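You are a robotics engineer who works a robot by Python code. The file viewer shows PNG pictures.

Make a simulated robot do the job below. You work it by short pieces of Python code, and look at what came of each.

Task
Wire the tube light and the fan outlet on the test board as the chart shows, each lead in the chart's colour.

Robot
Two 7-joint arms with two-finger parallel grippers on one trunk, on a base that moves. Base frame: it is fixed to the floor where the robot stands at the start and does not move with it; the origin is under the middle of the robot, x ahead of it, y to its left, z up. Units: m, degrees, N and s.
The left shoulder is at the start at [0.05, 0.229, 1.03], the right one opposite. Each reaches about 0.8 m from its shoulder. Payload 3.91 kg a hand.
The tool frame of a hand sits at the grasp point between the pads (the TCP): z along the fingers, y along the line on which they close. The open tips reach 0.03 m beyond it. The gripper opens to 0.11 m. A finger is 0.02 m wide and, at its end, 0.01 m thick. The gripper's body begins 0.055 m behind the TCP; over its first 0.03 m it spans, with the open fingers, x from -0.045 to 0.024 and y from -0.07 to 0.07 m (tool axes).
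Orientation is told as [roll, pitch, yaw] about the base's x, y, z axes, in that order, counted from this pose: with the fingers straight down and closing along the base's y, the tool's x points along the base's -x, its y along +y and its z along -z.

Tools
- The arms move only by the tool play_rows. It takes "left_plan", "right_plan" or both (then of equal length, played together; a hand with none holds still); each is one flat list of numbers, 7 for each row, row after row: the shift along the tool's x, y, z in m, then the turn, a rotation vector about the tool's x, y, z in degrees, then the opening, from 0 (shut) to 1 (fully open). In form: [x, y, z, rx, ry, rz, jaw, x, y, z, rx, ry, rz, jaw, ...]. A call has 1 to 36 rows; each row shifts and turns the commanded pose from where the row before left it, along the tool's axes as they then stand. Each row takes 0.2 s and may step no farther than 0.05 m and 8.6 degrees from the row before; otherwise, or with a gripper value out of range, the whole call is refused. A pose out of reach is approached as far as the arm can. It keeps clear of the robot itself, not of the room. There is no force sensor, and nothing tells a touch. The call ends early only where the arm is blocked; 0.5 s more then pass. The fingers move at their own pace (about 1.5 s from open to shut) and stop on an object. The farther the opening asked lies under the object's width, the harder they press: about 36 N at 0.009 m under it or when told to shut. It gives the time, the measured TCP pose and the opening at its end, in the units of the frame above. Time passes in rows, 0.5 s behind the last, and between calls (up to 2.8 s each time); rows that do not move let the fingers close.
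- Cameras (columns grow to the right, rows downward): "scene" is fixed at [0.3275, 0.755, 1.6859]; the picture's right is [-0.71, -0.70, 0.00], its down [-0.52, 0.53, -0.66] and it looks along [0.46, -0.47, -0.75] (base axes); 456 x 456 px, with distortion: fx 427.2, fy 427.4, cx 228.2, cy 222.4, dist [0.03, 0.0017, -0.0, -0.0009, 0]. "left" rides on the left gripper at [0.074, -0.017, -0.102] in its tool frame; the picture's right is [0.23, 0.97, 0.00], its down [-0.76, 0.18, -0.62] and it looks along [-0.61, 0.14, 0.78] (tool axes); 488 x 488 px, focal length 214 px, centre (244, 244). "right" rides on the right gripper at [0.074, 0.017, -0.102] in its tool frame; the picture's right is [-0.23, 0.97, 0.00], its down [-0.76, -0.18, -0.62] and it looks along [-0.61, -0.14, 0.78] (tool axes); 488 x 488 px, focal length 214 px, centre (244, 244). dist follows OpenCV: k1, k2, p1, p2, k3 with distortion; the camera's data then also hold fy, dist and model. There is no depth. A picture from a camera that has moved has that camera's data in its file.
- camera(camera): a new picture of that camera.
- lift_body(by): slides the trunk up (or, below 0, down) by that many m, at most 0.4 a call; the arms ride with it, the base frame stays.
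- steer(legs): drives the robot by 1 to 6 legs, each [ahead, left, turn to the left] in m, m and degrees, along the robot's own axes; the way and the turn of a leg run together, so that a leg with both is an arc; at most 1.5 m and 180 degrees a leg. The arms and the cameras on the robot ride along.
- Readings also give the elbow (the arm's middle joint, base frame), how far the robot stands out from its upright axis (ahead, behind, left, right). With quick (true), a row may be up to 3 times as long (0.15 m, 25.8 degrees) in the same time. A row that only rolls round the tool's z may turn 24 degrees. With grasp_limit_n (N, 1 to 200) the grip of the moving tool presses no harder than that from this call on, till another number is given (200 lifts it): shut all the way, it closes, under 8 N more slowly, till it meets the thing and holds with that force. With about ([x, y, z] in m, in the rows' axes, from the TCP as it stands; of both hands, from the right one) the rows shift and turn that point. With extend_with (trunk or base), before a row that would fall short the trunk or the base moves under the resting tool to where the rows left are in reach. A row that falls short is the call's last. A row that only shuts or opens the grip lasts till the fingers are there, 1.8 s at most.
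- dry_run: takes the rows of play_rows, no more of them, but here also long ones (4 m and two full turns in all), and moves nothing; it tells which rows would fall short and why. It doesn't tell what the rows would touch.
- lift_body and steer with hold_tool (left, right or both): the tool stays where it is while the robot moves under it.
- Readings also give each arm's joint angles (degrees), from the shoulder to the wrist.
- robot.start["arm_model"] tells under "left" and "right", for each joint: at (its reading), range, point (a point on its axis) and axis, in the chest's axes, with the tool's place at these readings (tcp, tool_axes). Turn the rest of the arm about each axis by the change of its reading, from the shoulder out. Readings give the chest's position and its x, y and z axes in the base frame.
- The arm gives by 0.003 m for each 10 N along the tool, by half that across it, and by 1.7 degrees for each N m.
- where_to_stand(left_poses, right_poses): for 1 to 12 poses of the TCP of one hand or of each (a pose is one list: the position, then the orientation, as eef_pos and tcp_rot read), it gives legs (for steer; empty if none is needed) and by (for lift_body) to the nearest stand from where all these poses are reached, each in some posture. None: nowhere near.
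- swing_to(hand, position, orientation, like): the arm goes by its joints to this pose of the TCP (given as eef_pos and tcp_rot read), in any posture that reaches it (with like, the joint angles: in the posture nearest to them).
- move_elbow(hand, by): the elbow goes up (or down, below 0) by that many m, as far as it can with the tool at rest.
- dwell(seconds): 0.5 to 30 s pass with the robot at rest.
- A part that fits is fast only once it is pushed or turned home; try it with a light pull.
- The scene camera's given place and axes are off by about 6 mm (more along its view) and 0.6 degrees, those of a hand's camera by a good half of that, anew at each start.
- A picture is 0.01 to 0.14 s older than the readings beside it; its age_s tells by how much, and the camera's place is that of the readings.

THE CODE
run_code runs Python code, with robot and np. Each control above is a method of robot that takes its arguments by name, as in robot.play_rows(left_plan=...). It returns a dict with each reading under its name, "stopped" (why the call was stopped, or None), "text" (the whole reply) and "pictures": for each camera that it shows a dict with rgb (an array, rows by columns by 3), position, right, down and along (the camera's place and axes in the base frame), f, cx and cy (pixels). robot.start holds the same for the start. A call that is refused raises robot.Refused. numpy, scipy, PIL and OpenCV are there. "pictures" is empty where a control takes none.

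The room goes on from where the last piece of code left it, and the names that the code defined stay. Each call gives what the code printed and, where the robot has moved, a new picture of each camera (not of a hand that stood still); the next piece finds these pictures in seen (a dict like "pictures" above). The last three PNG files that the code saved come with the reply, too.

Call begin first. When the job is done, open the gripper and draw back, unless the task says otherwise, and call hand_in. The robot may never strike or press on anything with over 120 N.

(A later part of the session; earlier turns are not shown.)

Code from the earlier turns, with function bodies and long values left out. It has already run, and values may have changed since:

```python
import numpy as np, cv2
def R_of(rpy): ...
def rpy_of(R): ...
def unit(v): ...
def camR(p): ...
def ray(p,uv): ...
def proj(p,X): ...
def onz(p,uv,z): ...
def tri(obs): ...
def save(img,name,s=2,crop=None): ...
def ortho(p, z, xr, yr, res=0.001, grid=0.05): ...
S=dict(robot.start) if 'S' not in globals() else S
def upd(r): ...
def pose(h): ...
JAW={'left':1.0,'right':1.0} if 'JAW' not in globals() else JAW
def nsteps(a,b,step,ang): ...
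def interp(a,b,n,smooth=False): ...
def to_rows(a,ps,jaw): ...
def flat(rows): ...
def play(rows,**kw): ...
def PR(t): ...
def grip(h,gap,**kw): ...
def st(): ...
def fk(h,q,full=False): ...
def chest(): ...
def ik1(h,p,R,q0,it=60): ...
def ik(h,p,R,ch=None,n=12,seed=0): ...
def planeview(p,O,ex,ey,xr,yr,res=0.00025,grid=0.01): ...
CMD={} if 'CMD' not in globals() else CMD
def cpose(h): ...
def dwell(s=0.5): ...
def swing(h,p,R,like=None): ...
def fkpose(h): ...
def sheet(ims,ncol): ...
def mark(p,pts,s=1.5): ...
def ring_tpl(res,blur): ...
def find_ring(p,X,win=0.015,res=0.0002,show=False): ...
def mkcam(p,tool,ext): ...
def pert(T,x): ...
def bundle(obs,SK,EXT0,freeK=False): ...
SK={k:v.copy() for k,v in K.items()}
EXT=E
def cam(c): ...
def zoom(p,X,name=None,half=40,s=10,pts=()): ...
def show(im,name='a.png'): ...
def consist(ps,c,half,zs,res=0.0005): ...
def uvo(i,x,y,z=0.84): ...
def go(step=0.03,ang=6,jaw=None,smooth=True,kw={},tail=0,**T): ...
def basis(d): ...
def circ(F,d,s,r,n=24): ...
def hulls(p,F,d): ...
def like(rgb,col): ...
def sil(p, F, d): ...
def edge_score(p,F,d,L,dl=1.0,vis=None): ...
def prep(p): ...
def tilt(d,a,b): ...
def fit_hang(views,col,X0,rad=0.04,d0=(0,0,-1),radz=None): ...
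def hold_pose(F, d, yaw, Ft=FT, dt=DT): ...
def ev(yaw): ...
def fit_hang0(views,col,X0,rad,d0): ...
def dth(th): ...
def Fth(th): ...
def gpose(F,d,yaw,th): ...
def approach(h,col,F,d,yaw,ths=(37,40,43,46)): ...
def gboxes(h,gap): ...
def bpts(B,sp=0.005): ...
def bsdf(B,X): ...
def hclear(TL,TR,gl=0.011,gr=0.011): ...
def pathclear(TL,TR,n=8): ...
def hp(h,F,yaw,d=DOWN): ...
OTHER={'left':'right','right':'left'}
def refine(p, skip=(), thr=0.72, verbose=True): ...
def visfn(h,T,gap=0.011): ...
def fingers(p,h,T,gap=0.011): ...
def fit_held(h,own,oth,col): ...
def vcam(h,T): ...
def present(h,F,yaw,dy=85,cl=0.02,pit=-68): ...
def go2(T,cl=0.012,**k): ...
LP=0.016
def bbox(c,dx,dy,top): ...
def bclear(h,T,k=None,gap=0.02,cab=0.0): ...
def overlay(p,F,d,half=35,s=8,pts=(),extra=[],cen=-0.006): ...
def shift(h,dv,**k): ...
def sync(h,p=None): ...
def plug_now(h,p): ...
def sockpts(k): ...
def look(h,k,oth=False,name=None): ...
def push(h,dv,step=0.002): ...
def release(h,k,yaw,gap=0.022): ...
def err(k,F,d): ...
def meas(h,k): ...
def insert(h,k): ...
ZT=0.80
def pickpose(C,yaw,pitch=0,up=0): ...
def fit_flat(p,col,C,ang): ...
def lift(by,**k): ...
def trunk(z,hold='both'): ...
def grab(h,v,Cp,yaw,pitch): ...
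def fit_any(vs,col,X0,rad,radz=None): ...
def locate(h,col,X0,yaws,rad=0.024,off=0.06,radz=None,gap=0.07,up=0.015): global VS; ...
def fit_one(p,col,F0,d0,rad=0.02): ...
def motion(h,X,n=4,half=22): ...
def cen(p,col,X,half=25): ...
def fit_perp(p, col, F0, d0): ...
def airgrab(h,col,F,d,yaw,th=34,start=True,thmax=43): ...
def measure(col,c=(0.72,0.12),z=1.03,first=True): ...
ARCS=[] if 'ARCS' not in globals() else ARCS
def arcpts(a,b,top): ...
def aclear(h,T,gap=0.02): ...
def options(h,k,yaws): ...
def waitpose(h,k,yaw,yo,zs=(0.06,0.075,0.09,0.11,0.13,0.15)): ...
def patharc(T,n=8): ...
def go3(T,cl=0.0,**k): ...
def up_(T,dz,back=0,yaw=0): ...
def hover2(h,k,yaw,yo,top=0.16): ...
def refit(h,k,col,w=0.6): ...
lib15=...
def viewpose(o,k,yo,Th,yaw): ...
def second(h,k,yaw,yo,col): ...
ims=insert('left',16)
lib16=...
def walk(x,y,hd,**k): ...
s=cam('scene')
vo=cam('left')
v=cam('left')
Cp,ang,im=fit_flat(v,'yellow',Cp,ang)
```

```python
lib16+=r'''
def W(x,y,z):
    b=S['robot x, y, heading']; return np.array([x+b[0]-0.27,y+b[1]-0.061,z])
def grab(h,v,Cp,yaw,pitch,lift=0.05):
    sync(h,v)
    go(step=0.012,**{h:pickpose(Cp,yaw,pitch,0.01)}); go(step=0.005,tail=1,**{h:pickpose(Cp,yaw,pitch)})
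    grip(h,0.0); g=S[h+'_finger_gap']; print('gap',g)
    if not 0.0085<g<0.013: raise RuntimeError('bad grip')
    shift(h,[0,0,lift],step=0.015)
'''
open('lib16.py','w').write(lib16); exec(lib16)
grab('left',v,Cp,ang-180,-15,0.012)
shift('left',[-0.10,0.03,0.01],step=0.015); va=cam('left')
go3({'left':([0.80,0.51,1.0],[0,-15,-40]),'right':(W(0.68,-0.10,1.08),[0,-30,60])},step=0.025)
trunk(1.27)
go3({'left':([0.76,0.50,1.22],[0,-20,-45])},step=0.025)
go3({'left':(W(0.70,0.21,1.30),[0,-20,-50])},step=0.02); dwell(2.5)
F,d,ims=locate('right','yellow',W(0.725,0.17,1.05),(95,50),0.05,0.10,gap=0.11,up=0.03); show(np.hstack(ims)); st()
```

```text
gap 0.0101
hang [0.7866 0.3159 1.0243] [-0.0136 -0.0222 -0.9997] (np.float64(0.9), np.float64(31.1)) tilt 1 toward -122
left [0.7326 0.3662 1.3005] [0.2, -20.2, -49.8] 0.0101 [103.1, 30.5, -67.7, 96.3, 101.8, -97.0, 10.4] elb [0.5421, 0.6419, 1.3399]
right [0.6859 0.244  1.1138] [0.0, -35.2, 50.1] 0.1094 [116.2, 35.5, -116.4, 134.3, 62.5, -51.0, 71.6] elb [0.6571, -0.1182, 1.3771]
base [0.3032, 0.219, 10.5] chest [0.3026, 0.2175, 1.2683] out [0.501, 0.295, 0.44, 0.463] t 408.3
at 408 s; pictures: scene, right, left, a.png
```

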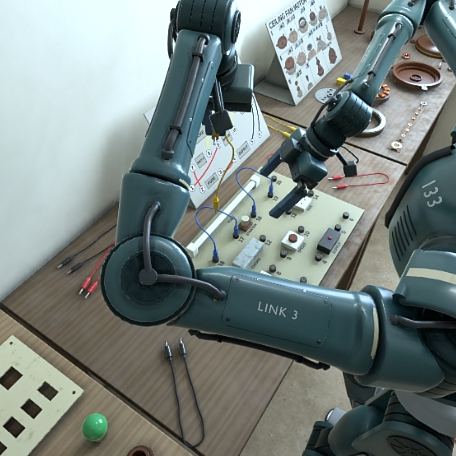

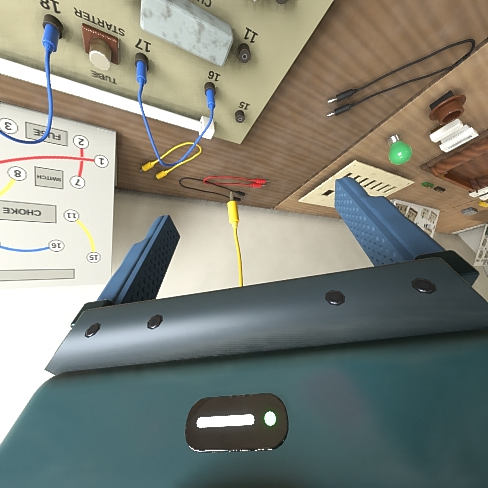

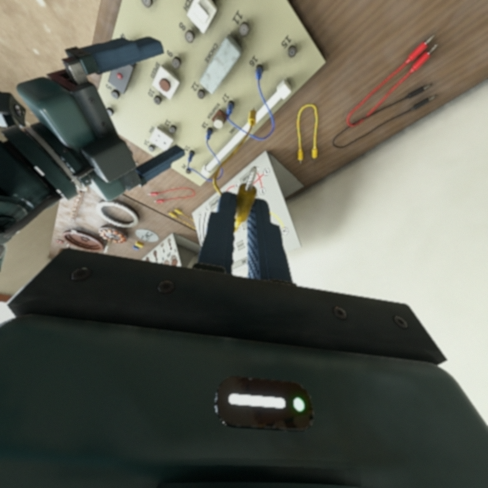

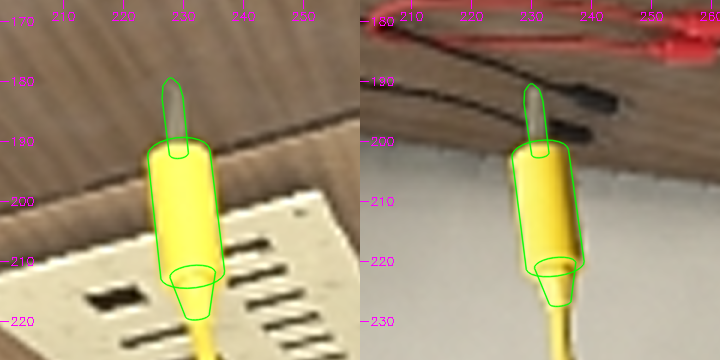

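```python
F,d,ims=locate('right','yellow',F,(100,35),0.012,0.045,gap=0.07,up=0.015)
ims+=airgrab('right','yellow',F,d,65,35); show(np.hstack(ims))
lib16+=r'''
def swapLR(dz=0.0,lp=(-20,-20,-20),yawR=30):
    go3({'left':(W(0.73,0.26,1.27+dz),[0,lp[0],-55]),'right':(W(0.72,0.11,1.13+dz),[0,-30,60])})
    go3({'left':(W(0.75,0.27,1.20+dz),[0,lp[1],-55]),'right':(W(0.72,0.08,1.23+dz),[0,-15,70])})
    go3({'left':(W(0.75,0.25,1.15+dz),[0,lp[2],-55]),'right':(W(0.72,0.08,1.28+dz),[0,-12,70])})
    grip('left',0.06)
    go3({'left':(W(0.71,0.33,1.14+dz),[0,-35,-55])})
    go3({'right':(W(0.71,0.14,1.28+dz),[0,-12,yawR])}); dwell(3.5)
'''
open('lib16.py','w').write(lib16); exec(lib16)
swapLR()
F,d,ims=locate('left','yellow',W(0.75,0.17,1.05),(-85,-35),0.05,0.10,radz=0.04,gap=0.11,up=0.03); show(np.hstack(ims),'b.png'); st()
```

```text
hang [0.7866 0.3165 1.0243] [ 0.0108 -0.0076 -0.9999] (np.float64(0.99), np.float64(32.7)) tilt 1 toward -35
th 35 in-hand off [-8.6  2.1 -4.1] moved [0.8 4.8 7.5] elev 30 27.4
th 38 in-hand off [-5.2  1.2 -1.6] moved [-0.   2.2  3.2] elev 27 30.7
th 41 in-hand off [-1.7  1.4 -0.6] moved [-0.9  0.8  0.6] elev 24 33.5
th 41 in-hand off [-0.9  1.  -0.4] moved [-1.5  1.6  1.2] elev 25 33.5
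gap 0.0102 [0.0102 0.0007 0.0337] 40.7
hang [0.7871 0.3273 1.0519] [ 0.0489  0.0669 -0.9966] (np.float64(0.87), np.float64(26.9)) tilt 5 toward 54
left [0.6927 0.3892 1.1136] [0.0, -35.2, -35.0] 0.11 [73.7, 51.5, -72.5, 130.1, 66.8, -69.7, 32.7] elb [0.4619, 0.7162, 1.2194]
right [0.744  0.2981 1.2781] [0.0, -11.8, 29.7] 0.0102 [136.4, 12.3, -113.9, 89.0, 127.2, -74.3, 46.1] elb [0.6172, -0.0046, 1.489]
base [0.3032, 0.219, 10.5] chest [0.3007, 0.2183, 1.2723] out [0.485, 0.295, 0.525, 0.343] t 441.5
at 442 s; pictures: scene, right, left, a.png, b.png
```

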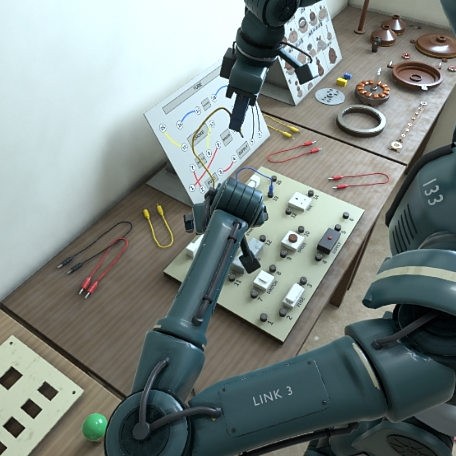

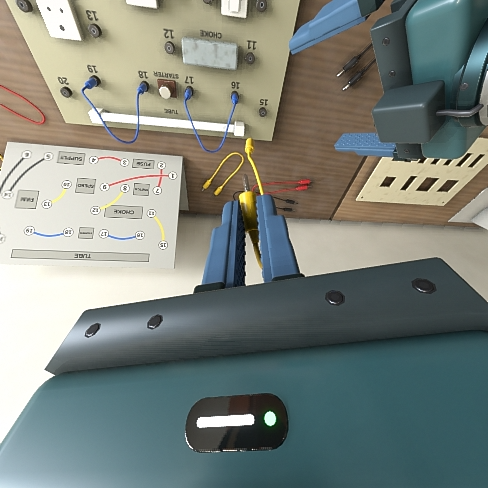

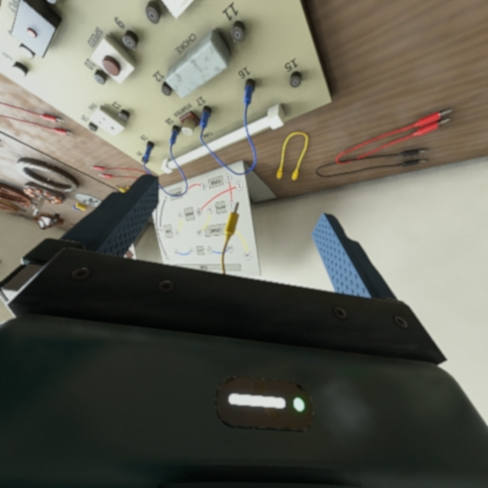

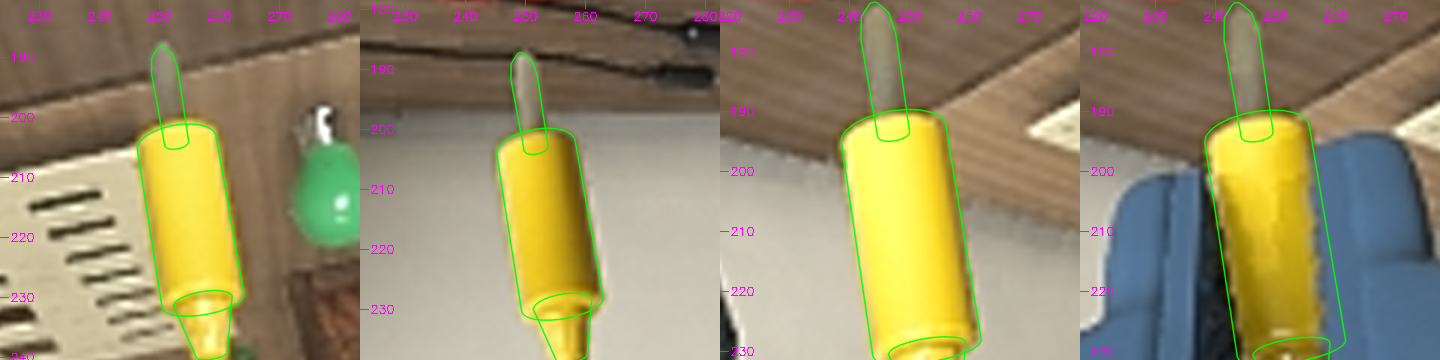

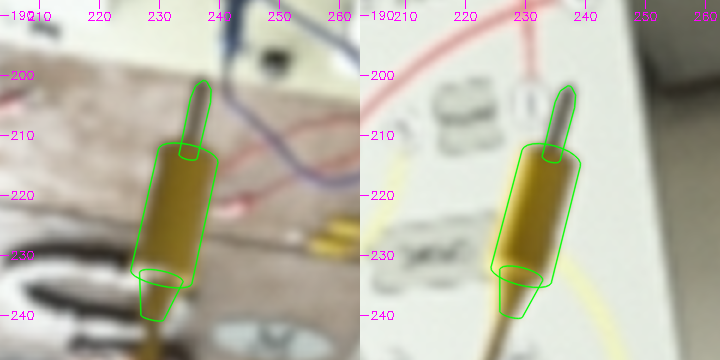

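```python
F,d,ims=locate('left','yellow',F,(-85,-20),0.012,0.045,gap=0.07,up=0.015)
ims+=airgrab('left','yellow',F,d,-40,35); show(np.hstack(ims))
ims=measure('yellow',W(0.69,0.14,0)); show(np.hstack(ims),'b.png'); st()
options('left',15,(-80,-60,-40,-20)); options('right',11,(10,30,50,70))
```

```text
hang [0.7875 0.3261 1.0512] [ 0.0219  0.1185 -0.9927] (np.float64(0.97), np.float64(25.4)) tilt 7 toward 80
th 35 in-hand off [-1.4  0.9 -0.6] moved [0.4 0.  0.5] elev 33 26.8
gap 0.0104 [ 0.0092 -0.0006  0.0339] 34.8
held left [ 0.0096 -0.001   0.0349] th 35.1 change [ 0.33 -0.43  1.06  0.12] score 30.8
held right [0.0085 0.0005 0.0371] th 39.7 change [-1.72 -0.18  3.37 -0.53] score 27.0
left [0.7131 0.3853 1.0929] [0.2, -34.9, -32.2] 0.0105 [73.3, 48.0, -75.8, 125.9, 62.1, -68.8, 35.8] elb [0.481, 0.7074, 1.2134]
right [0.7216 0.2035 1.0945] [-0.1, -39.6, 53.0] 0.0102 [116.4, 45.7, -126.0, 133.1, 54.0, -39.8, 63.3] elb [0.6381, -0.1645, 1.3616]
base [0.3032, 0.219, 10.5] chest [0.3016, 0.2178, 1.2709] out [0.465, 0.295, 0.511, 0.51] t 463.5
left 15 yaw -80 clear 16, arcs 55 (47.0, array([ 52.,  24., -69.,  61.,  91., -60., -68.]))
left 15 yaw -60 clear 16, arcs 51 (53.0, array([ 51.,  30., -75.,  75.,  80., -46., -37.]))
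left 15 yaw -40 clear 16, arcs 50 (55.0, array([ 50.,  32., -77.,  84.,  56., -42.,   2.]))
left 15 yaw -20 clear 16, arcs 39 (53.0, array([ 47.,  30., -77.,  89.,  33., -50.,  36.]))
right 11 yaw 10 clear 2, arcs 58 (31.0, array([ 44.,  11., -90.,  95.,   4., -84.,  90.]))
right 11 yaw 30 clear -1, arcs 52 (43.0, array([ 45.,  20., -90., 100.,   7., -68.,  74.]))
right 11 yaw 50 clear -2, arcs 49 (43.0, array([ 49.,  26., -92., 101.,  18., -51.,  55.]))
right 11 yaw 70 clear 1, arcs 31 (47.0, array([ 57.,  29., -98.,  97.,  39., -34.,  28.]))
at 463 s; pictures: scene, right, left, a.png, b.png
```

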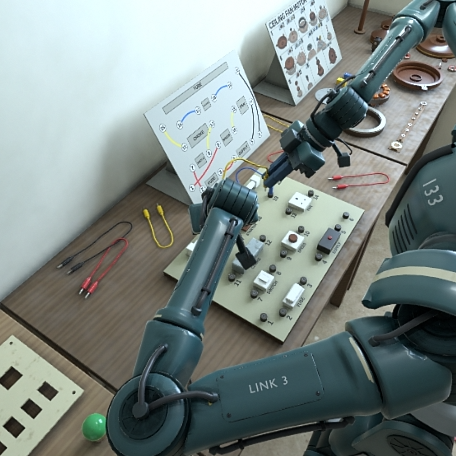

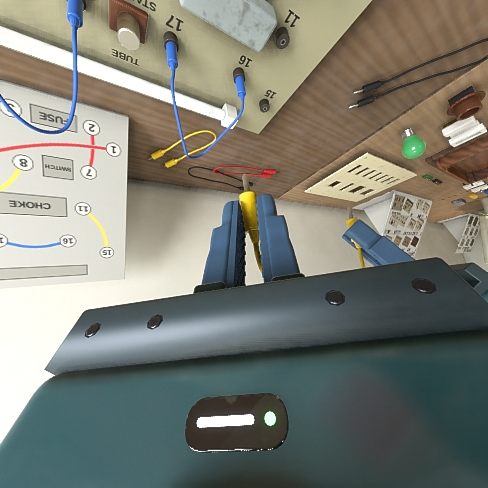

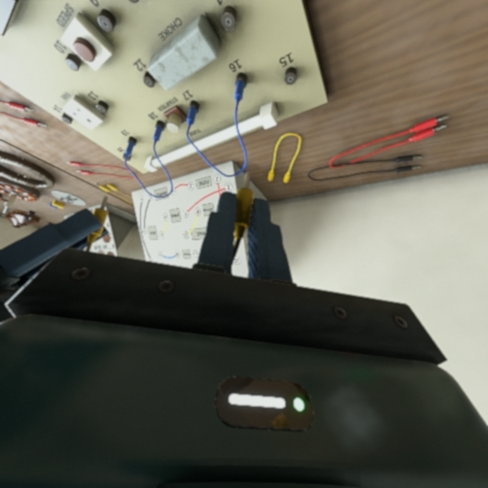

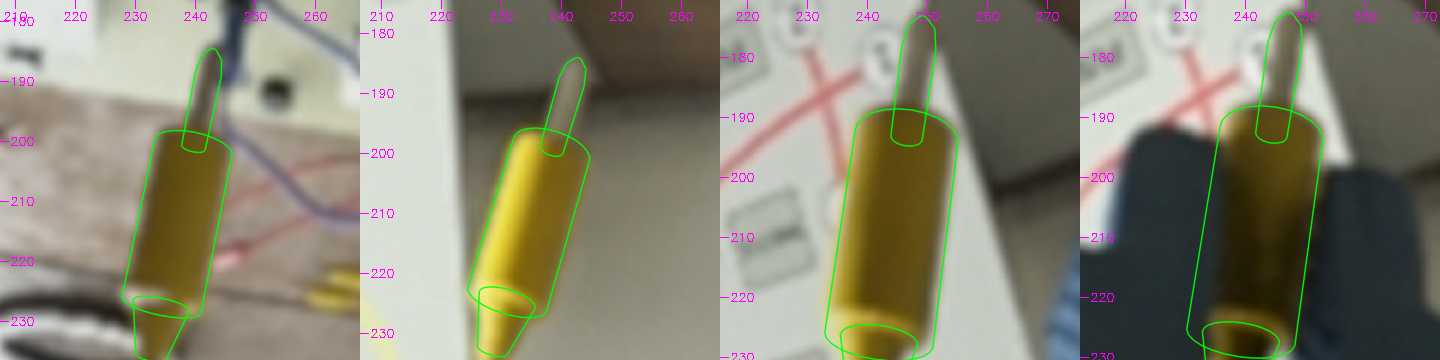

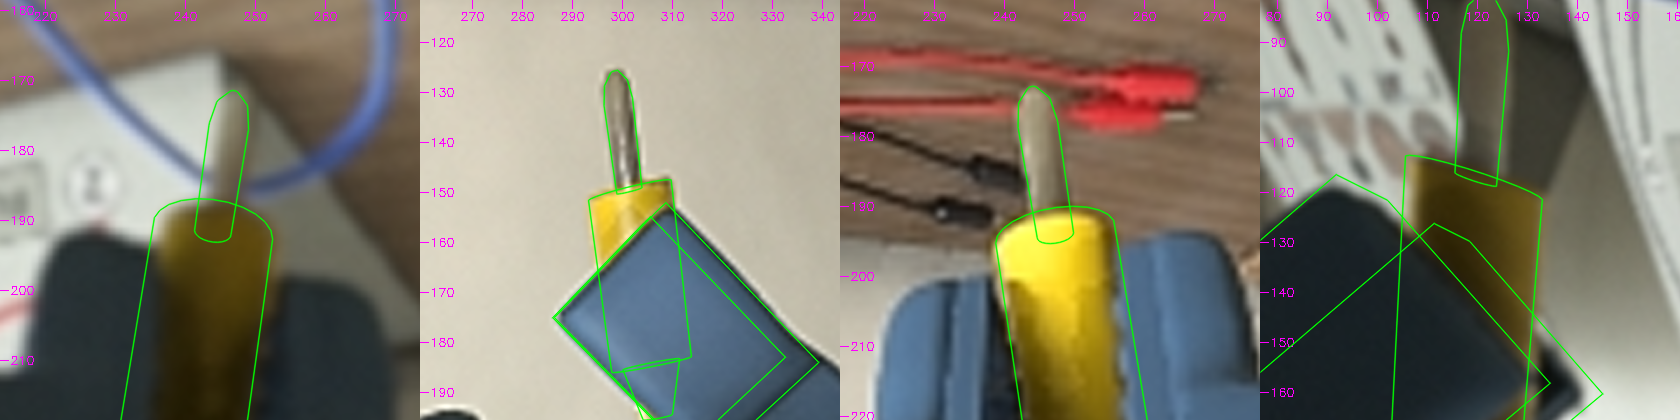

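```python
options('right',11,(-20,-10,0,80,90,100))
```

```text
right 11 yaw -20 clear 2, arcs 61 (15.0, array([  46.,   -2.,  -90.,   79.,   10., -100.,  113.]))
right 11 yaw -10 clear 2, arcs 63 (19.0, array([ 45.,   3., -90.,  85.,   7., -96., 105.]))
right 11 yaw 0 clear 2, arcs 61 (25.0, array([ 44.,   7., -90.,  91.,   5., -90.,  97.]))
right 11 yaw 80 clear 3, arcs 19 (39.0, array([  66.,   28., -108.,   93.,   56.,  -24.,   12.]))
right 11 yaw 90 clear 4, arcs 8 (6.0, array([  88.,   14., -141.,   89.,   31.,    2.,   56.]))
right 11 yaw 100 clear 6, arcs -1 (9.0, array([  86.,   14., -138.,   83.,  -12.,   13.,   89.]))
at 463 s; pictures: none, as the robot has not moved
```

```python
hover2('right',11,8,-70)
ims=refit('right',11,'yellow'); show(np.hstack(ims),'b.png')
ims=insert('right',11); show(np.hstack(ims)); st()
```

```text
wait [0.7709 0.382  0.8908] dist 0.094
held right [0.0083 0.0004 0.0372] th 41.2 change [-0.17 -0.26  0.16  0.77] score 22.1
  tip change mm [ 0.16 -0.08 -0.12] [7, 8, 11] [15]
  align [-0.27 -0.76  3.56] [7, 8]
  align [-0.33  0.72  2.53] [7, 8]
  enter [ 0.02 -0.29 -3.99] give 0.0
  mid [ -0.03  -0.26 -10.39] give 1.6
  seat height -0.37 give 4.5
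  pull: height -0.37 give -1.1 gap 0.0102
left [0.7682 0.3934 0.9248] [0.3, -35.2, -70.0] 0.0105 [60.0, 39.2, -81.6, 89.0, 89.1, -49.5, -40.1] elb [0.4907, 0.671, 1.1464]
right [0.7127 0.3202 0.8637] [0.0, -39.3, 8.0] 0.0102 [76.3, -0.3, -126.6, 94.0, 31.4, -74.0, 124.7] elb [0.6849, 0.0726, 1.185]
base [0.3032, 0.219, 10.5] chest [0.3013, 0.2169, 1.2698] out [0.543, 0.295, 0.476, 0.295] t 478.8
at 479 s; pictures: scene, right, left, b.png, a.png
```

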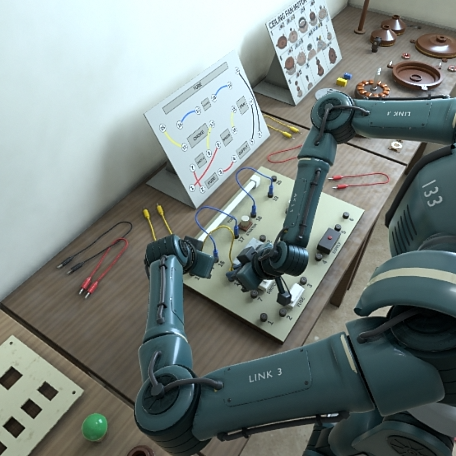

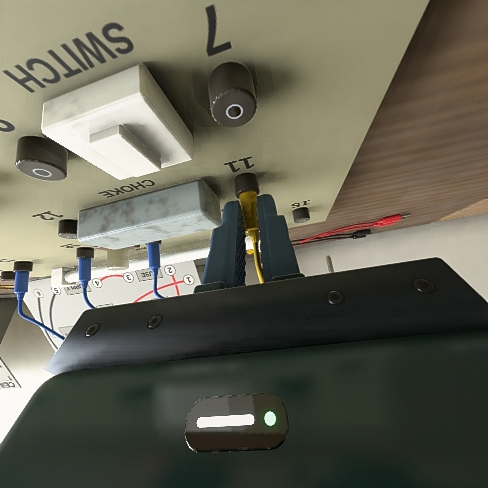

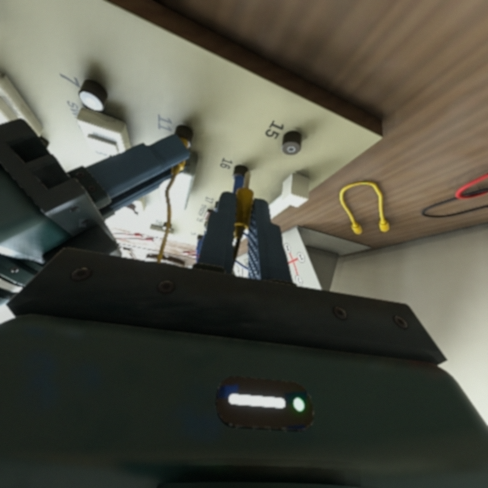

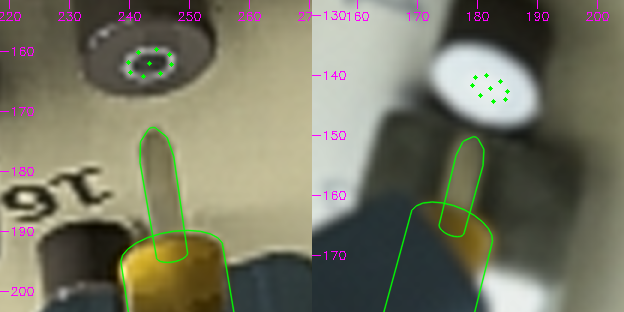

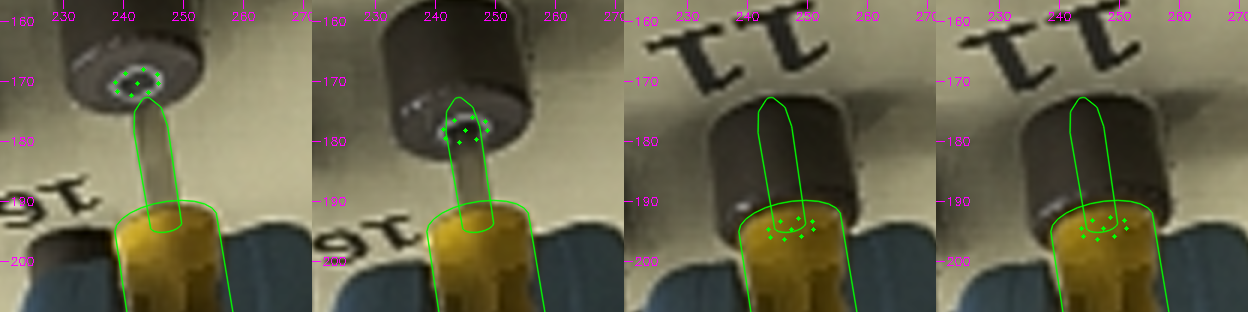

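```python
lib16+=r'''
def second(h,k,yaw,yo,col,k0,top=0.96):
    o=OTHER[h]; Th=hp(h,SK[k]+[0,0,0.025],yaw)
    ARCS.append((k,k0,top)); To=viewpose(o,k,yo,hp(h,SK[k],yaw),yaw); ARCS.pop(); print('view',None if To is None else To[0])
    T={h:up_(Th,0.035)}
    if To is not None: T[o]=To
    go3(T,step=0.02); go3({h:Th},step=0.012)
    return refit(h,k,col)
'''
open('lib16.py','w').write(lib16); exec(lib16)
release('right',11,8,0.017)
ims=second('left',15,-65,10,'yellow',11); show(np.hstack(ims),'b.png')
ims=insert('left',15); show(np.hstack(ims))
```

```text
view [0.6869 0.3132 0.9212]
held left [ 0.0087 -0.0005  0.0354] th 36.0 change [-0.9   0.12  0.52  0.46] score 21.4
  tip change mm [-0.69  0.56  0.37] [] [7, 8, 9]
  align [-0.64 -0.04  3.57] []
  enter [ 0.82  0.11 -3.1 ] give 0.9
  mid [-0.09  0.44 -9.47] give 2.6
  seat height -0.47 give 4.5
  pull: height -0.16 give -0.9 gap 0.0105
at 493 s; pictures: scene, right, left, b.png, a.png
```

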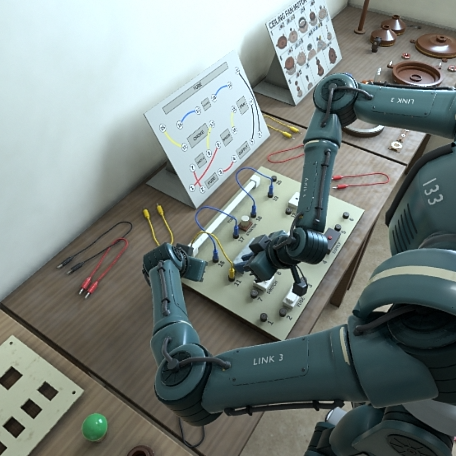

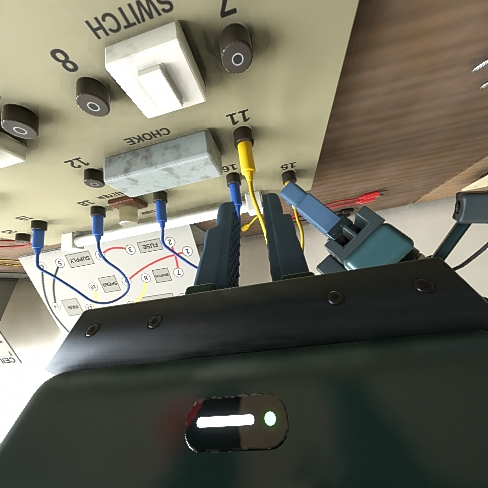

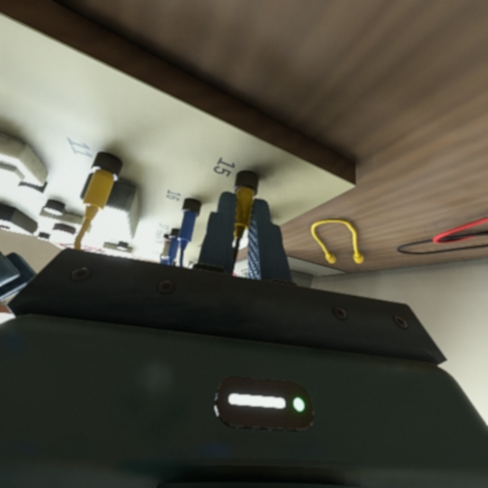

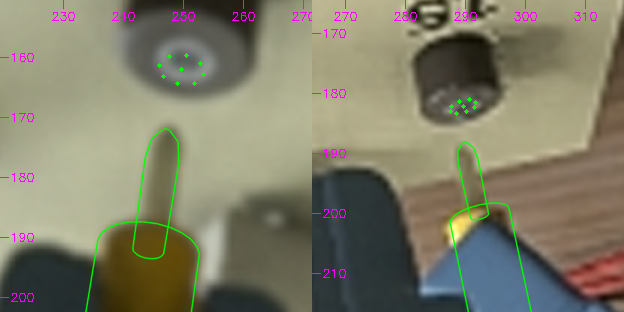

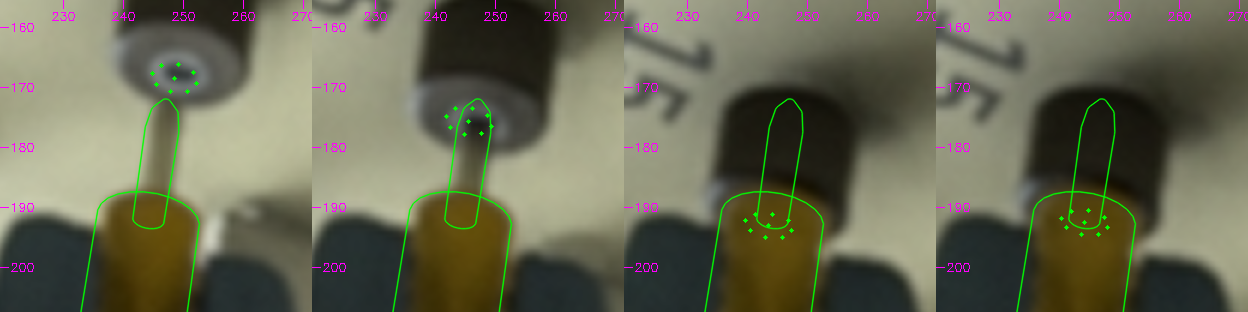

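```python
lib16+=r'''
def meas(h,k):
    dwell(0.5); p=cam(h); F,d=plug_now(h,p); hi=(F+LP*d)[2]-SK[k][2]>0.0018
    p=refine(p,skip=() if hi else (k,),thr=0.66,verbose=False); F,d=plug_now(h,p); dz=p['tool'][0][2]-cpose(h)[0][2]
    return p,F,d,dz
'''
open('lib16.py','w').write(lib16); exec(lib16)
release('left',15,-65); ARCS.append((11,15,0.96))
go3({'left':([0.76,0.50,1.06],[0,-25,-30]),'right':([0.68,0.22,1.07],[0,-25,20])})
go3({'left':([0.70,0.56,1.08],[0,-25,0]),'right':([0.68,0.12,1.08],[0,-25,35])})
r=upd(robot.steer(legs=[[0,0,-25]])); CMD.clear(); trunk(1.13); st()
Cp,ang=np.array([1.066,0.325]),-22
print(ik('left',*pickpose(Cp,ang,-28),n=1))
JAW['left']=0.026/0.11
go3({'left':pickpose(Cp+[-0.05,0.03],ang,-28,0.16)})
go3({'left':pickpose(Cp,ang,-28,0.045)}); dwell(0.5)
v=cam('left'); Cp,ang,im=fit_flat(v,'yellow',Cp,ang); show(im); st()
```

```text
STOPPED: stopped in leg 1: the robot was blocked (the scanner: something stands in the base's way); the commanded pose is now the measured one
left [0.7961 0.3922 1.0808] [-0.2, -25.3, -20.9] 0.0221 [89.8, 63.7, -65.5, 117.8, 84.0, -93.0, 42.3] elb [0.5934, 0.6704, 1.1395]
right [ 0.6185 -0.0105  1.0806] [0.0, -25.3, 13.7] 0.0174 [131.5, 58.6, -104.9, 136.9, 99.4, -73.9, 54.0] elb [0.3933, -0.2896, 1.2456]
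base [0.3007, 0.2161, -10.9] chest [0.3012, 0.217, 1.1315] out [0.478, 0.295, 0.567, 0.546] t 508.9
[(27.0, array([ 72.,  17., -67.,  29.,  68., -55.,  -2.]), array([0.691, 0.45 , 1.045]))]
flat [1.0627 0.3263 0.8058] -22.0 20.8
left [1.0591 0.3267 0.8756] [0.3, -28.1, -22.3] 0.0265 [76.4, 20.6, -72.8, 36.1, 71.0, -58.9, 3.0] elb [0.6909, 0.4676, 1.065]
right [ 0.6183 -0.0096  1.0796] [0.0, -25.2, 13.6] 0.0174 [131.4, 58.7, -104.8, 136.9, 99.4, -74.0, 54.0] elb [0.3923, -0.2913, 1.2422]
base [0.3007, 0.2161, -10.9] chest [0.3018, 0.218, 1.13] out [0.749, 0.295, 0.383, 0.546] t 512.9
at 513 s; pictures: scene, right, left, a.png
```

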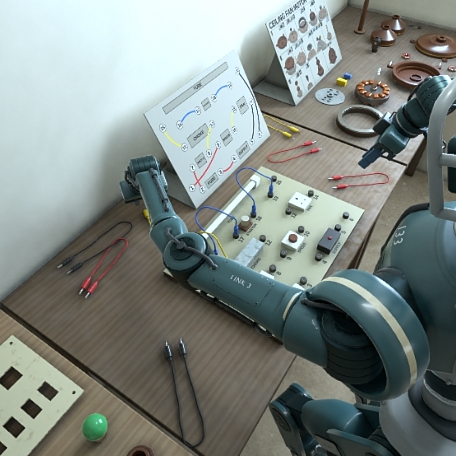

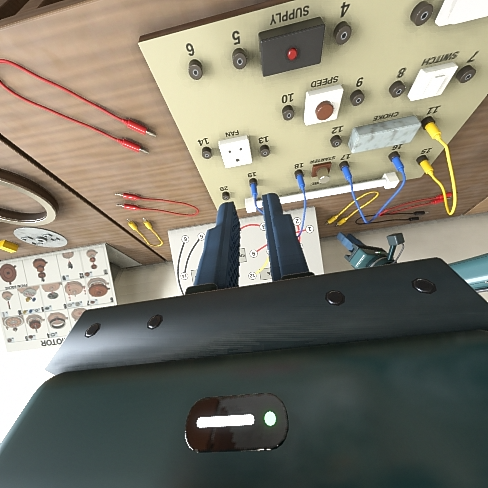

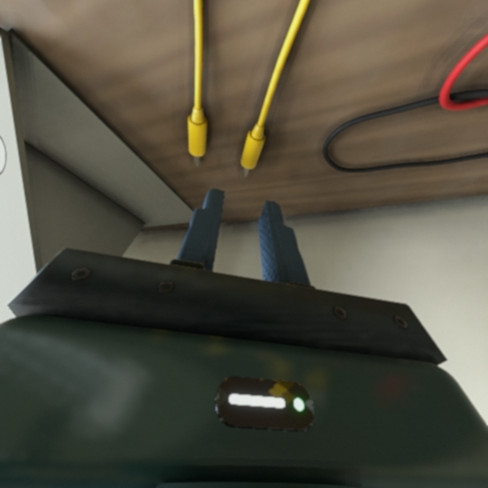

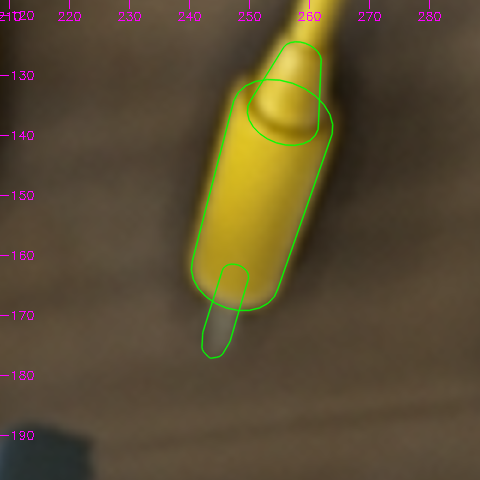

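```python
grab('left',v,Cp,ang,-28,0.04)
go3({'left':([1.02,0.345,1.0],[0,-45,-20])},step=0.02)
go3({'left':([0.99,0.37,1.17],[0,-60,-15])},step=0.02)
trunk(1.26)
go3({'left':([0.86,0.38,1.34],[0,-70,-25])},step=0.025)
r=upd(robot.steer(legs=[[-0.03,0,0],[0,0,21.4]])); CMD.clear()
walk(0.265,0.12,10.5)
go3({'left':(W(0.72,0.18,1.35),[0,-70,-50])},step=0.025); dwell(2.5)
F,d,ims=locate('right','yellow',W(0.722,0.19,1.055),(95,50),0.05,0.10,gap=0.11,up=0.03); show(np.hstack(ims)); st()
```

```text
gap 0.0103
base [0.2645, 0.1231, 10.9] edge distance 0.281 
hang [0.736  0.2014 1.0023] [-0.0688  0.4828 -0.873 ] (np.float64(0.26), np.float64(14.3)) tilt 29 toward 98
left [0.717  0.2417 1.3507] [0.3, -69.8, -49.9] 0.0001 [88.3, 43.6, -55.9, 114.2, 87.2, -52.2, 14.9] elb [0.4684, 0.597, 1.2629]
right [0.6438 0.1665 1.1179] [-0.1, -35.1, 50.2] 0.1101 [113.3, 33.5, -109.1, 133.1, 66.0, -56.4, 70.6] elb [0.6312, -0.2025, 1.3595]
base [0.2644, 0.1226, 10.9] chest [0.2666, 0.1219, 1.2575] out [0.492, 0.295, 0.501, 0.45] t 542.1
at 542 s; pictures: scene, right, left, a.png
```

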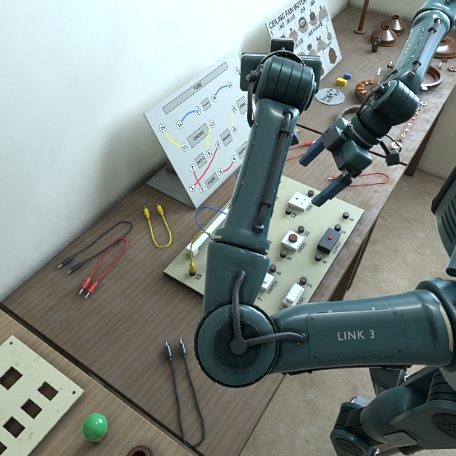

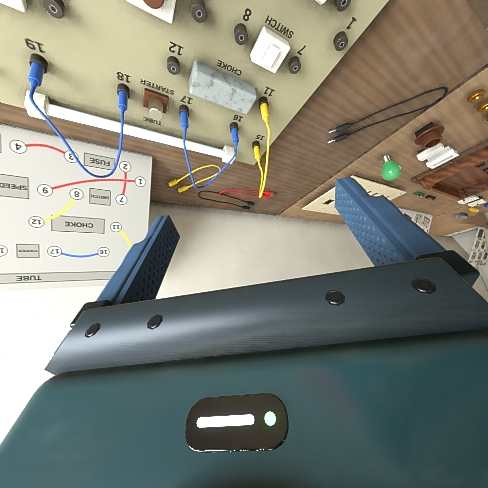

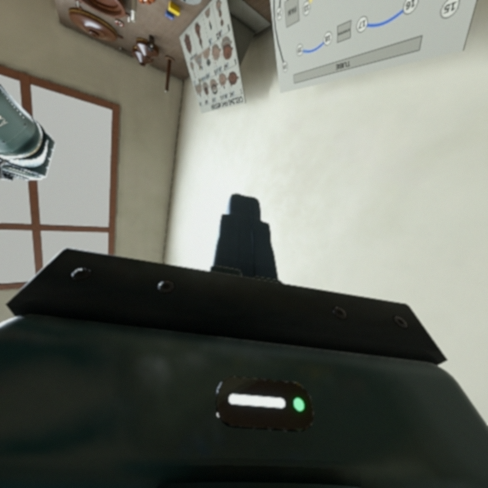

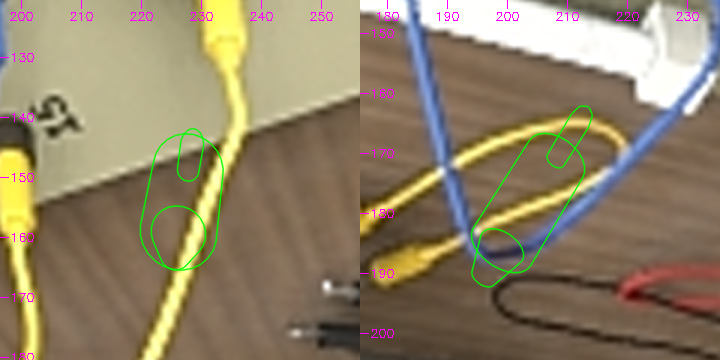

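```python
lib17=r'''
def pickpose(C,yaw,pitch=0,up=0):
    R=R_of([0,pitch,yaw]); a=abs(np.radians(pitch))
    hz=ZT+0.0000+0.01*np.sin(a)
    sx=-np.sign(pitch)*min(0.003,0.012*np.sin(a))
    P=np.array([C[0],C[1],0.])-R@np.array([sx,0,0.027]); P[2]=hz-(R@np.array([0,0,0.03]))[2]+up
    return P,R
def held(h):
    g=S[h+'_finger_gap']
    if not 0.0085<g<0.013: raise RuntimeError('lost the plug, gap %.4f'%g)
def grab(h,v,Cp,yaw,pitch,lift=0.04):
    sync(h,v)
    go(step=0.012,**{h:pickpose(Cp,yaw,pitch,0.008)}); dwell(0.5); sync(h); go(step=0.003,tail=1,**{h:pickpose(Cp,yaw,pitch)})
    grip(h,0.0); print('gap',S[h+'_finger_gap']); held(h)
    shift(h,[0,0,lift],step=0.01); dwell(0.5); print('gap',S[h+'_finger_gap']); held(h)
    return zoom(cam(h),(244,205),None,45,5)
'''
open('lib17.py','w').write(lib17); exec(lib17)
JAW['left']=0.026/0.11
go3({'left':(W(0.66,0.36,1.12),[0,-25,-10]),'right':(W(0.66,-0.06,1.10),[0,-25,35])})
walk(0.297,0.217,-9.5); trunk(1.10)
Cp,ang=np.array([1.063,0.326]),-22
for pt in(-16,-20,-24): print(pt,ik('left',*pickpose(Cp,ang,pt),n=1))
st()
```

```text
base [0.299, 0.2148, -9.3] edge distance 0.230 
-16 []
-20 []
-24 [(16.0, array([ 78.,  10., -66.,  18.,  69., -61.,  -7.]), array([0.692, 0.42 , 1.042]))]
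left [0.7692 0.3629 1.1216] [0.0, -25.3, -30.2] 0.0259 [98.0, 55.4, -60.8, 113.4, 93.0, -101.1, 37.8] elb [0.6136, 0.6442, 1.1374]
right [ 0.6224 -0.029   1.1   ] [0.2, -25.1, 14.9] 0.1101 [137.6, 61.9, -102.9, 130.5, 108.5, -79.9, 44.5] elb [0.3759, -0.2953, 1.2156]
base [0.299, 0.2147, -9.4] chest [0.2998, 0.2175, 1.1001] out [0.466, 0.295, 0.545, 0.555] t 550.2
at 550 s; pictures: scene, right, left
```

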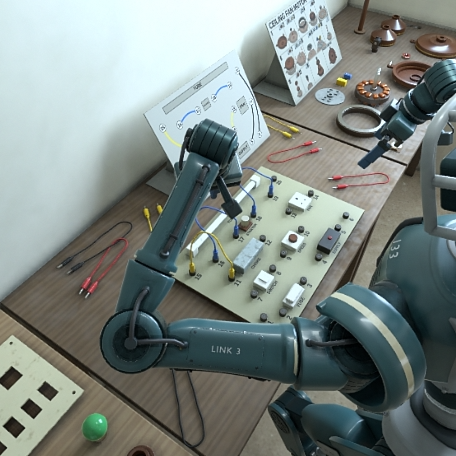

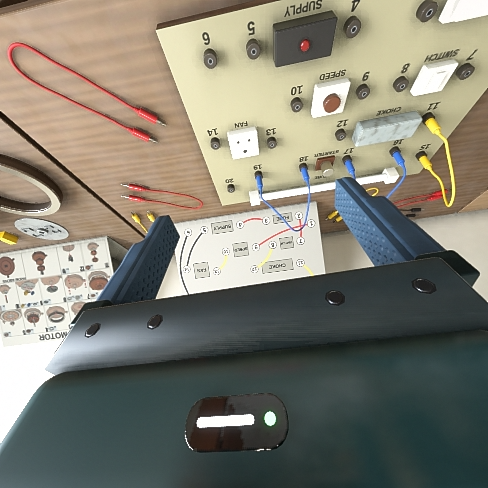

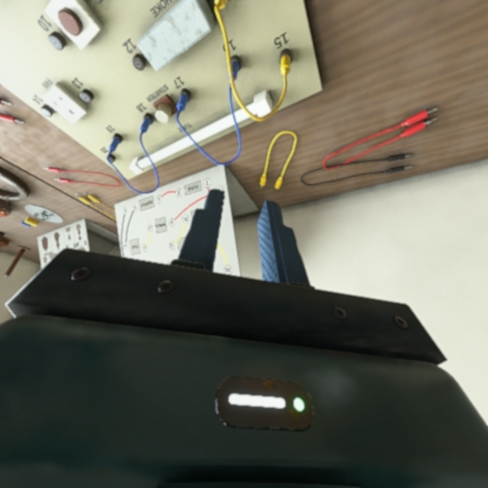

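```python
trunk(1.125)
go3({'left':pickpose(Cp+[-0.05,0.04],ang,-28,0.22)})
go3({'left':pickpose(Cp,ang,-26,0.045)}); dwell(0.5)
v=cam('left'); Cp,ang,im=fit_flat(v,'yellow',Cp,ang)
im2=grab('left',v,Cp,ang,-26); show(np.hstack([im[:450],im2])); st()
```

```text
flat [1.0648 0.3241 0.8058] -26.9 20.8
gap 0.0107
gap 0.0107
left [1.0559 0.327  0.8718] [0.3, -26.3, -27.3] 0.0107 [77.1, 14.8, -67.4, 26.1, 71.1, -60.9, -9.3] elb [0.6895, 0.4438, 1.066]
right [ 0.6206 -0.0302  1.0995] [0.2, -25.1, 14.9] 0.1101 [134.9, 63.1, -104.9, 133.7, 104.2, -77.2, 46.1] elb [0.378, -0.3015, 1.2355]
base [0.299, 0.2147, -9.4] chest [0.299, 0.2161, 1.1276] out [0.752, 0.295, 0.353, 0.558] t 561.3
at 561 s; pictures: scene, left, a.png
```

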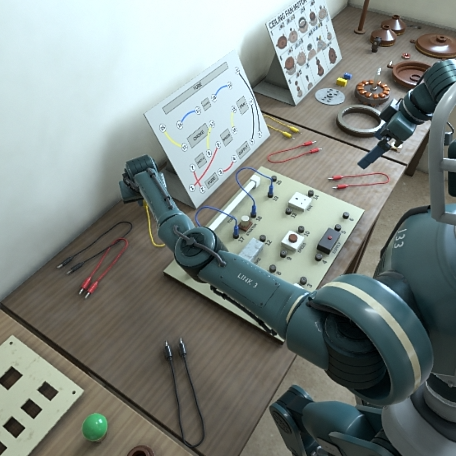

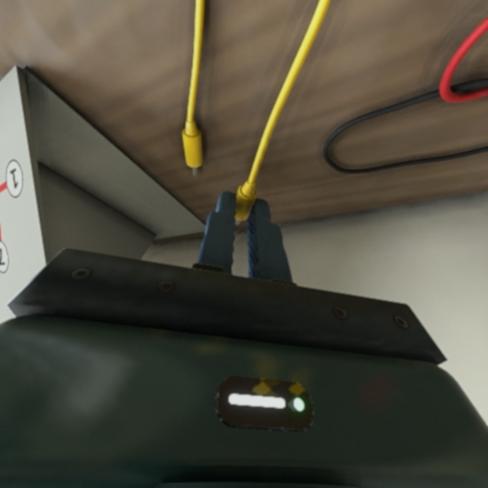

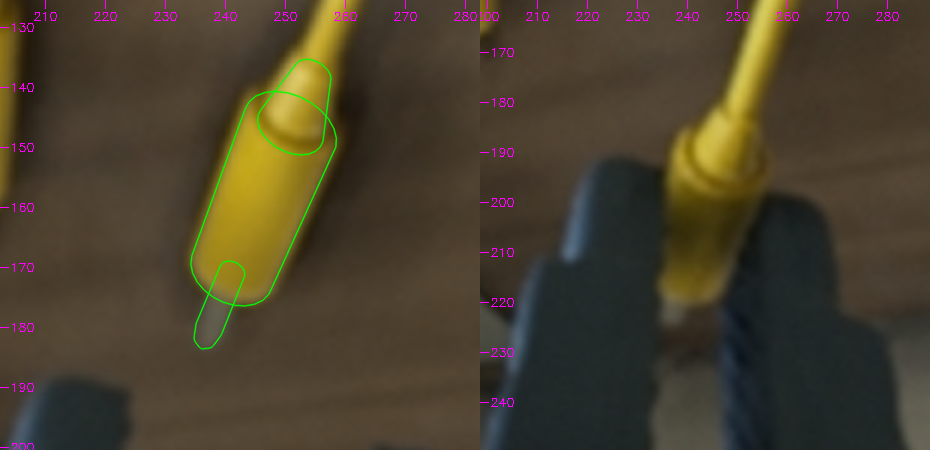

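```python
go3({'left':([1.02,0.345,1.0],[0,-45,-20])},step=0.02); held('left')
go3({'left':([0.99,0.37,1.17],[0,-60,-15])},step=0.02); held('left')
trunk(1.26)
go3({'left':([0.86,0.38,1.34],[0,-70,-25])},step=0.025); held('left')
r=upd(robot.steer(legs=[[-0.03,0,0],[0,0,20]])); CMD.clear()
walk(0.265,0.12,10.5); held('left')
go3({'left':(W(0.72,0.18,1.35),[0,-70,-50])},step=0.025); dwell(2.5); held('left')
F,d,ims=locate('right','yellow',W(0.722,0.19,1.055),(95,50),0.05,0.10,gap=0.11,up=0.03); show(np.hstack(ims)); st()
```

```text
base [0.2687, 0.124, 10.5] edge distance 0.277 
hang [0.6997 0.2514 1.055 ] [-0.0243 -0.0415 -0.9988] (np.float64(0.93), np.float64(30.9)) tilt 3 toward -120
left [0.7178 0.2444 1.3505] [0.3, -69.9, -50.2] 0.0107 [86.8, 44.7, -56.5, 114.8, 87.3, -50.6, 13.5] elb [0.466, 0.6021, 1.2649]
right [0.6509 0.1675 1.1185] [-0.2, -35.2, 50.4] 0.1101 [114.8, 32.0, -112.6, 132.0, 64.5, -53.4, 71.9] elb [0.6297, -0.1943, 1.3749]
base [0.2687, 0.1238, 10.5] chest [0.2662, 0.1211, 1.2673] out [0.496, 0.295, 0.505, 0.444] t 588.8
at 589 s; pictures: scene, right, left, a.png
```

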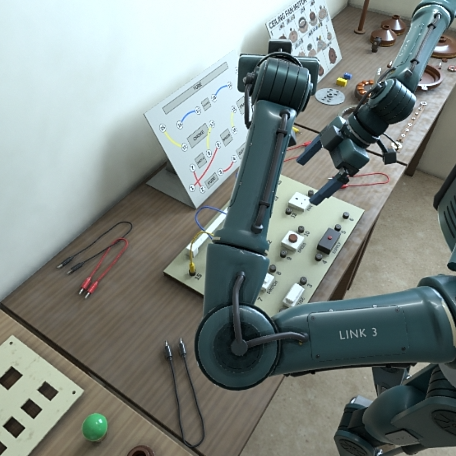

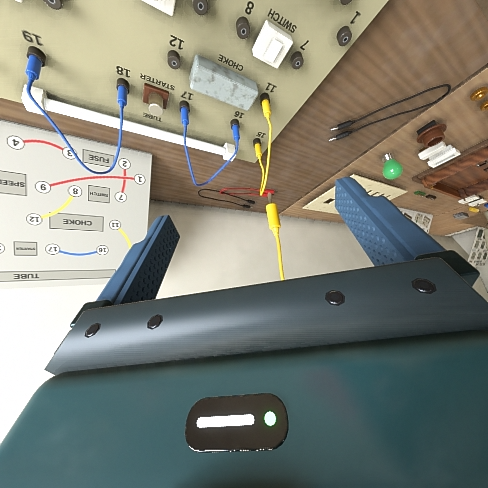

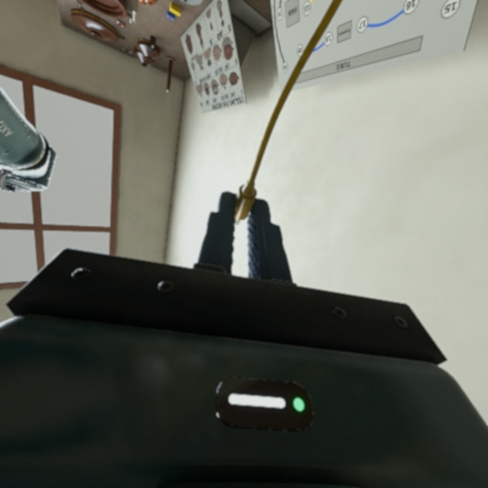

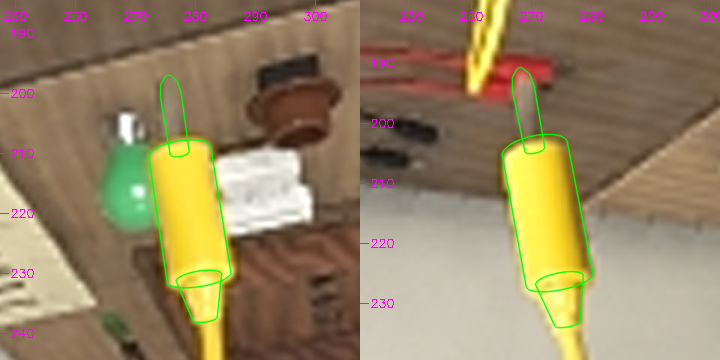

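```python
F,d,ims=locate('right','yellow',F,(100,40),0.012,0.045,gap=0.07,up=0.015)
ims+=airgrab('right','yellow',F,d,65,36); show(np.hstack(ims))
swapLR(0.01,(-60,-45,-35)); held('right')
F,d,ims=locate('left','yellow',W(0.75,0.17,1.06),(-85,-35),0.05,0.10,radz=0.04,gap=0.11,up=0.03); show(np.hstack(ims),'b.png'); st()
```

```text
hang [0.6999 0.2524 1.0557] [ 0.0064 -0.0127 -0.9999] (np.float64(0.99), np.float64(32.3)) tilt 1 toward -63
th 36 in-hand off [ 0.8 -1.4  0.6] moved [ 0.3 -0.4 -0.2] elev 30 30.6
gap 0.0102 [0.0116 0.0007 0.0351] 35.7
hang [0.7545 0.2164 1.0601] [ 0.5937 -0.6397 -0.4881] (np.float64(0.49), np.float64(18.3)) tilt 61 toward -47
left [0.6572 0.2984 1.1244] [0.2, -35.1, -35.0] 0.1101 [76.3, 51.8, -71.0, 130.0, 70.3, -71.6, 32.4] elb [0.4313, 0.6192, 1.2208]
right [0.7092 0.2039 1.2907] [-0.1, -11.7, 29.8] 0.0102 [136.8, 11.7, -111.8, 85.7, 127.9, -78.1, 45.2] elb [0.5779, -0.1012, 1.4785]
base [0.2687, 0.1238, 10.5] chest [0.2662, 0.1217, 1.2633] out [0.485, 0.295, 0.526, 0.34] t 618.2
at 618 s; pictures: scene, right, left, a.png, b.png
```

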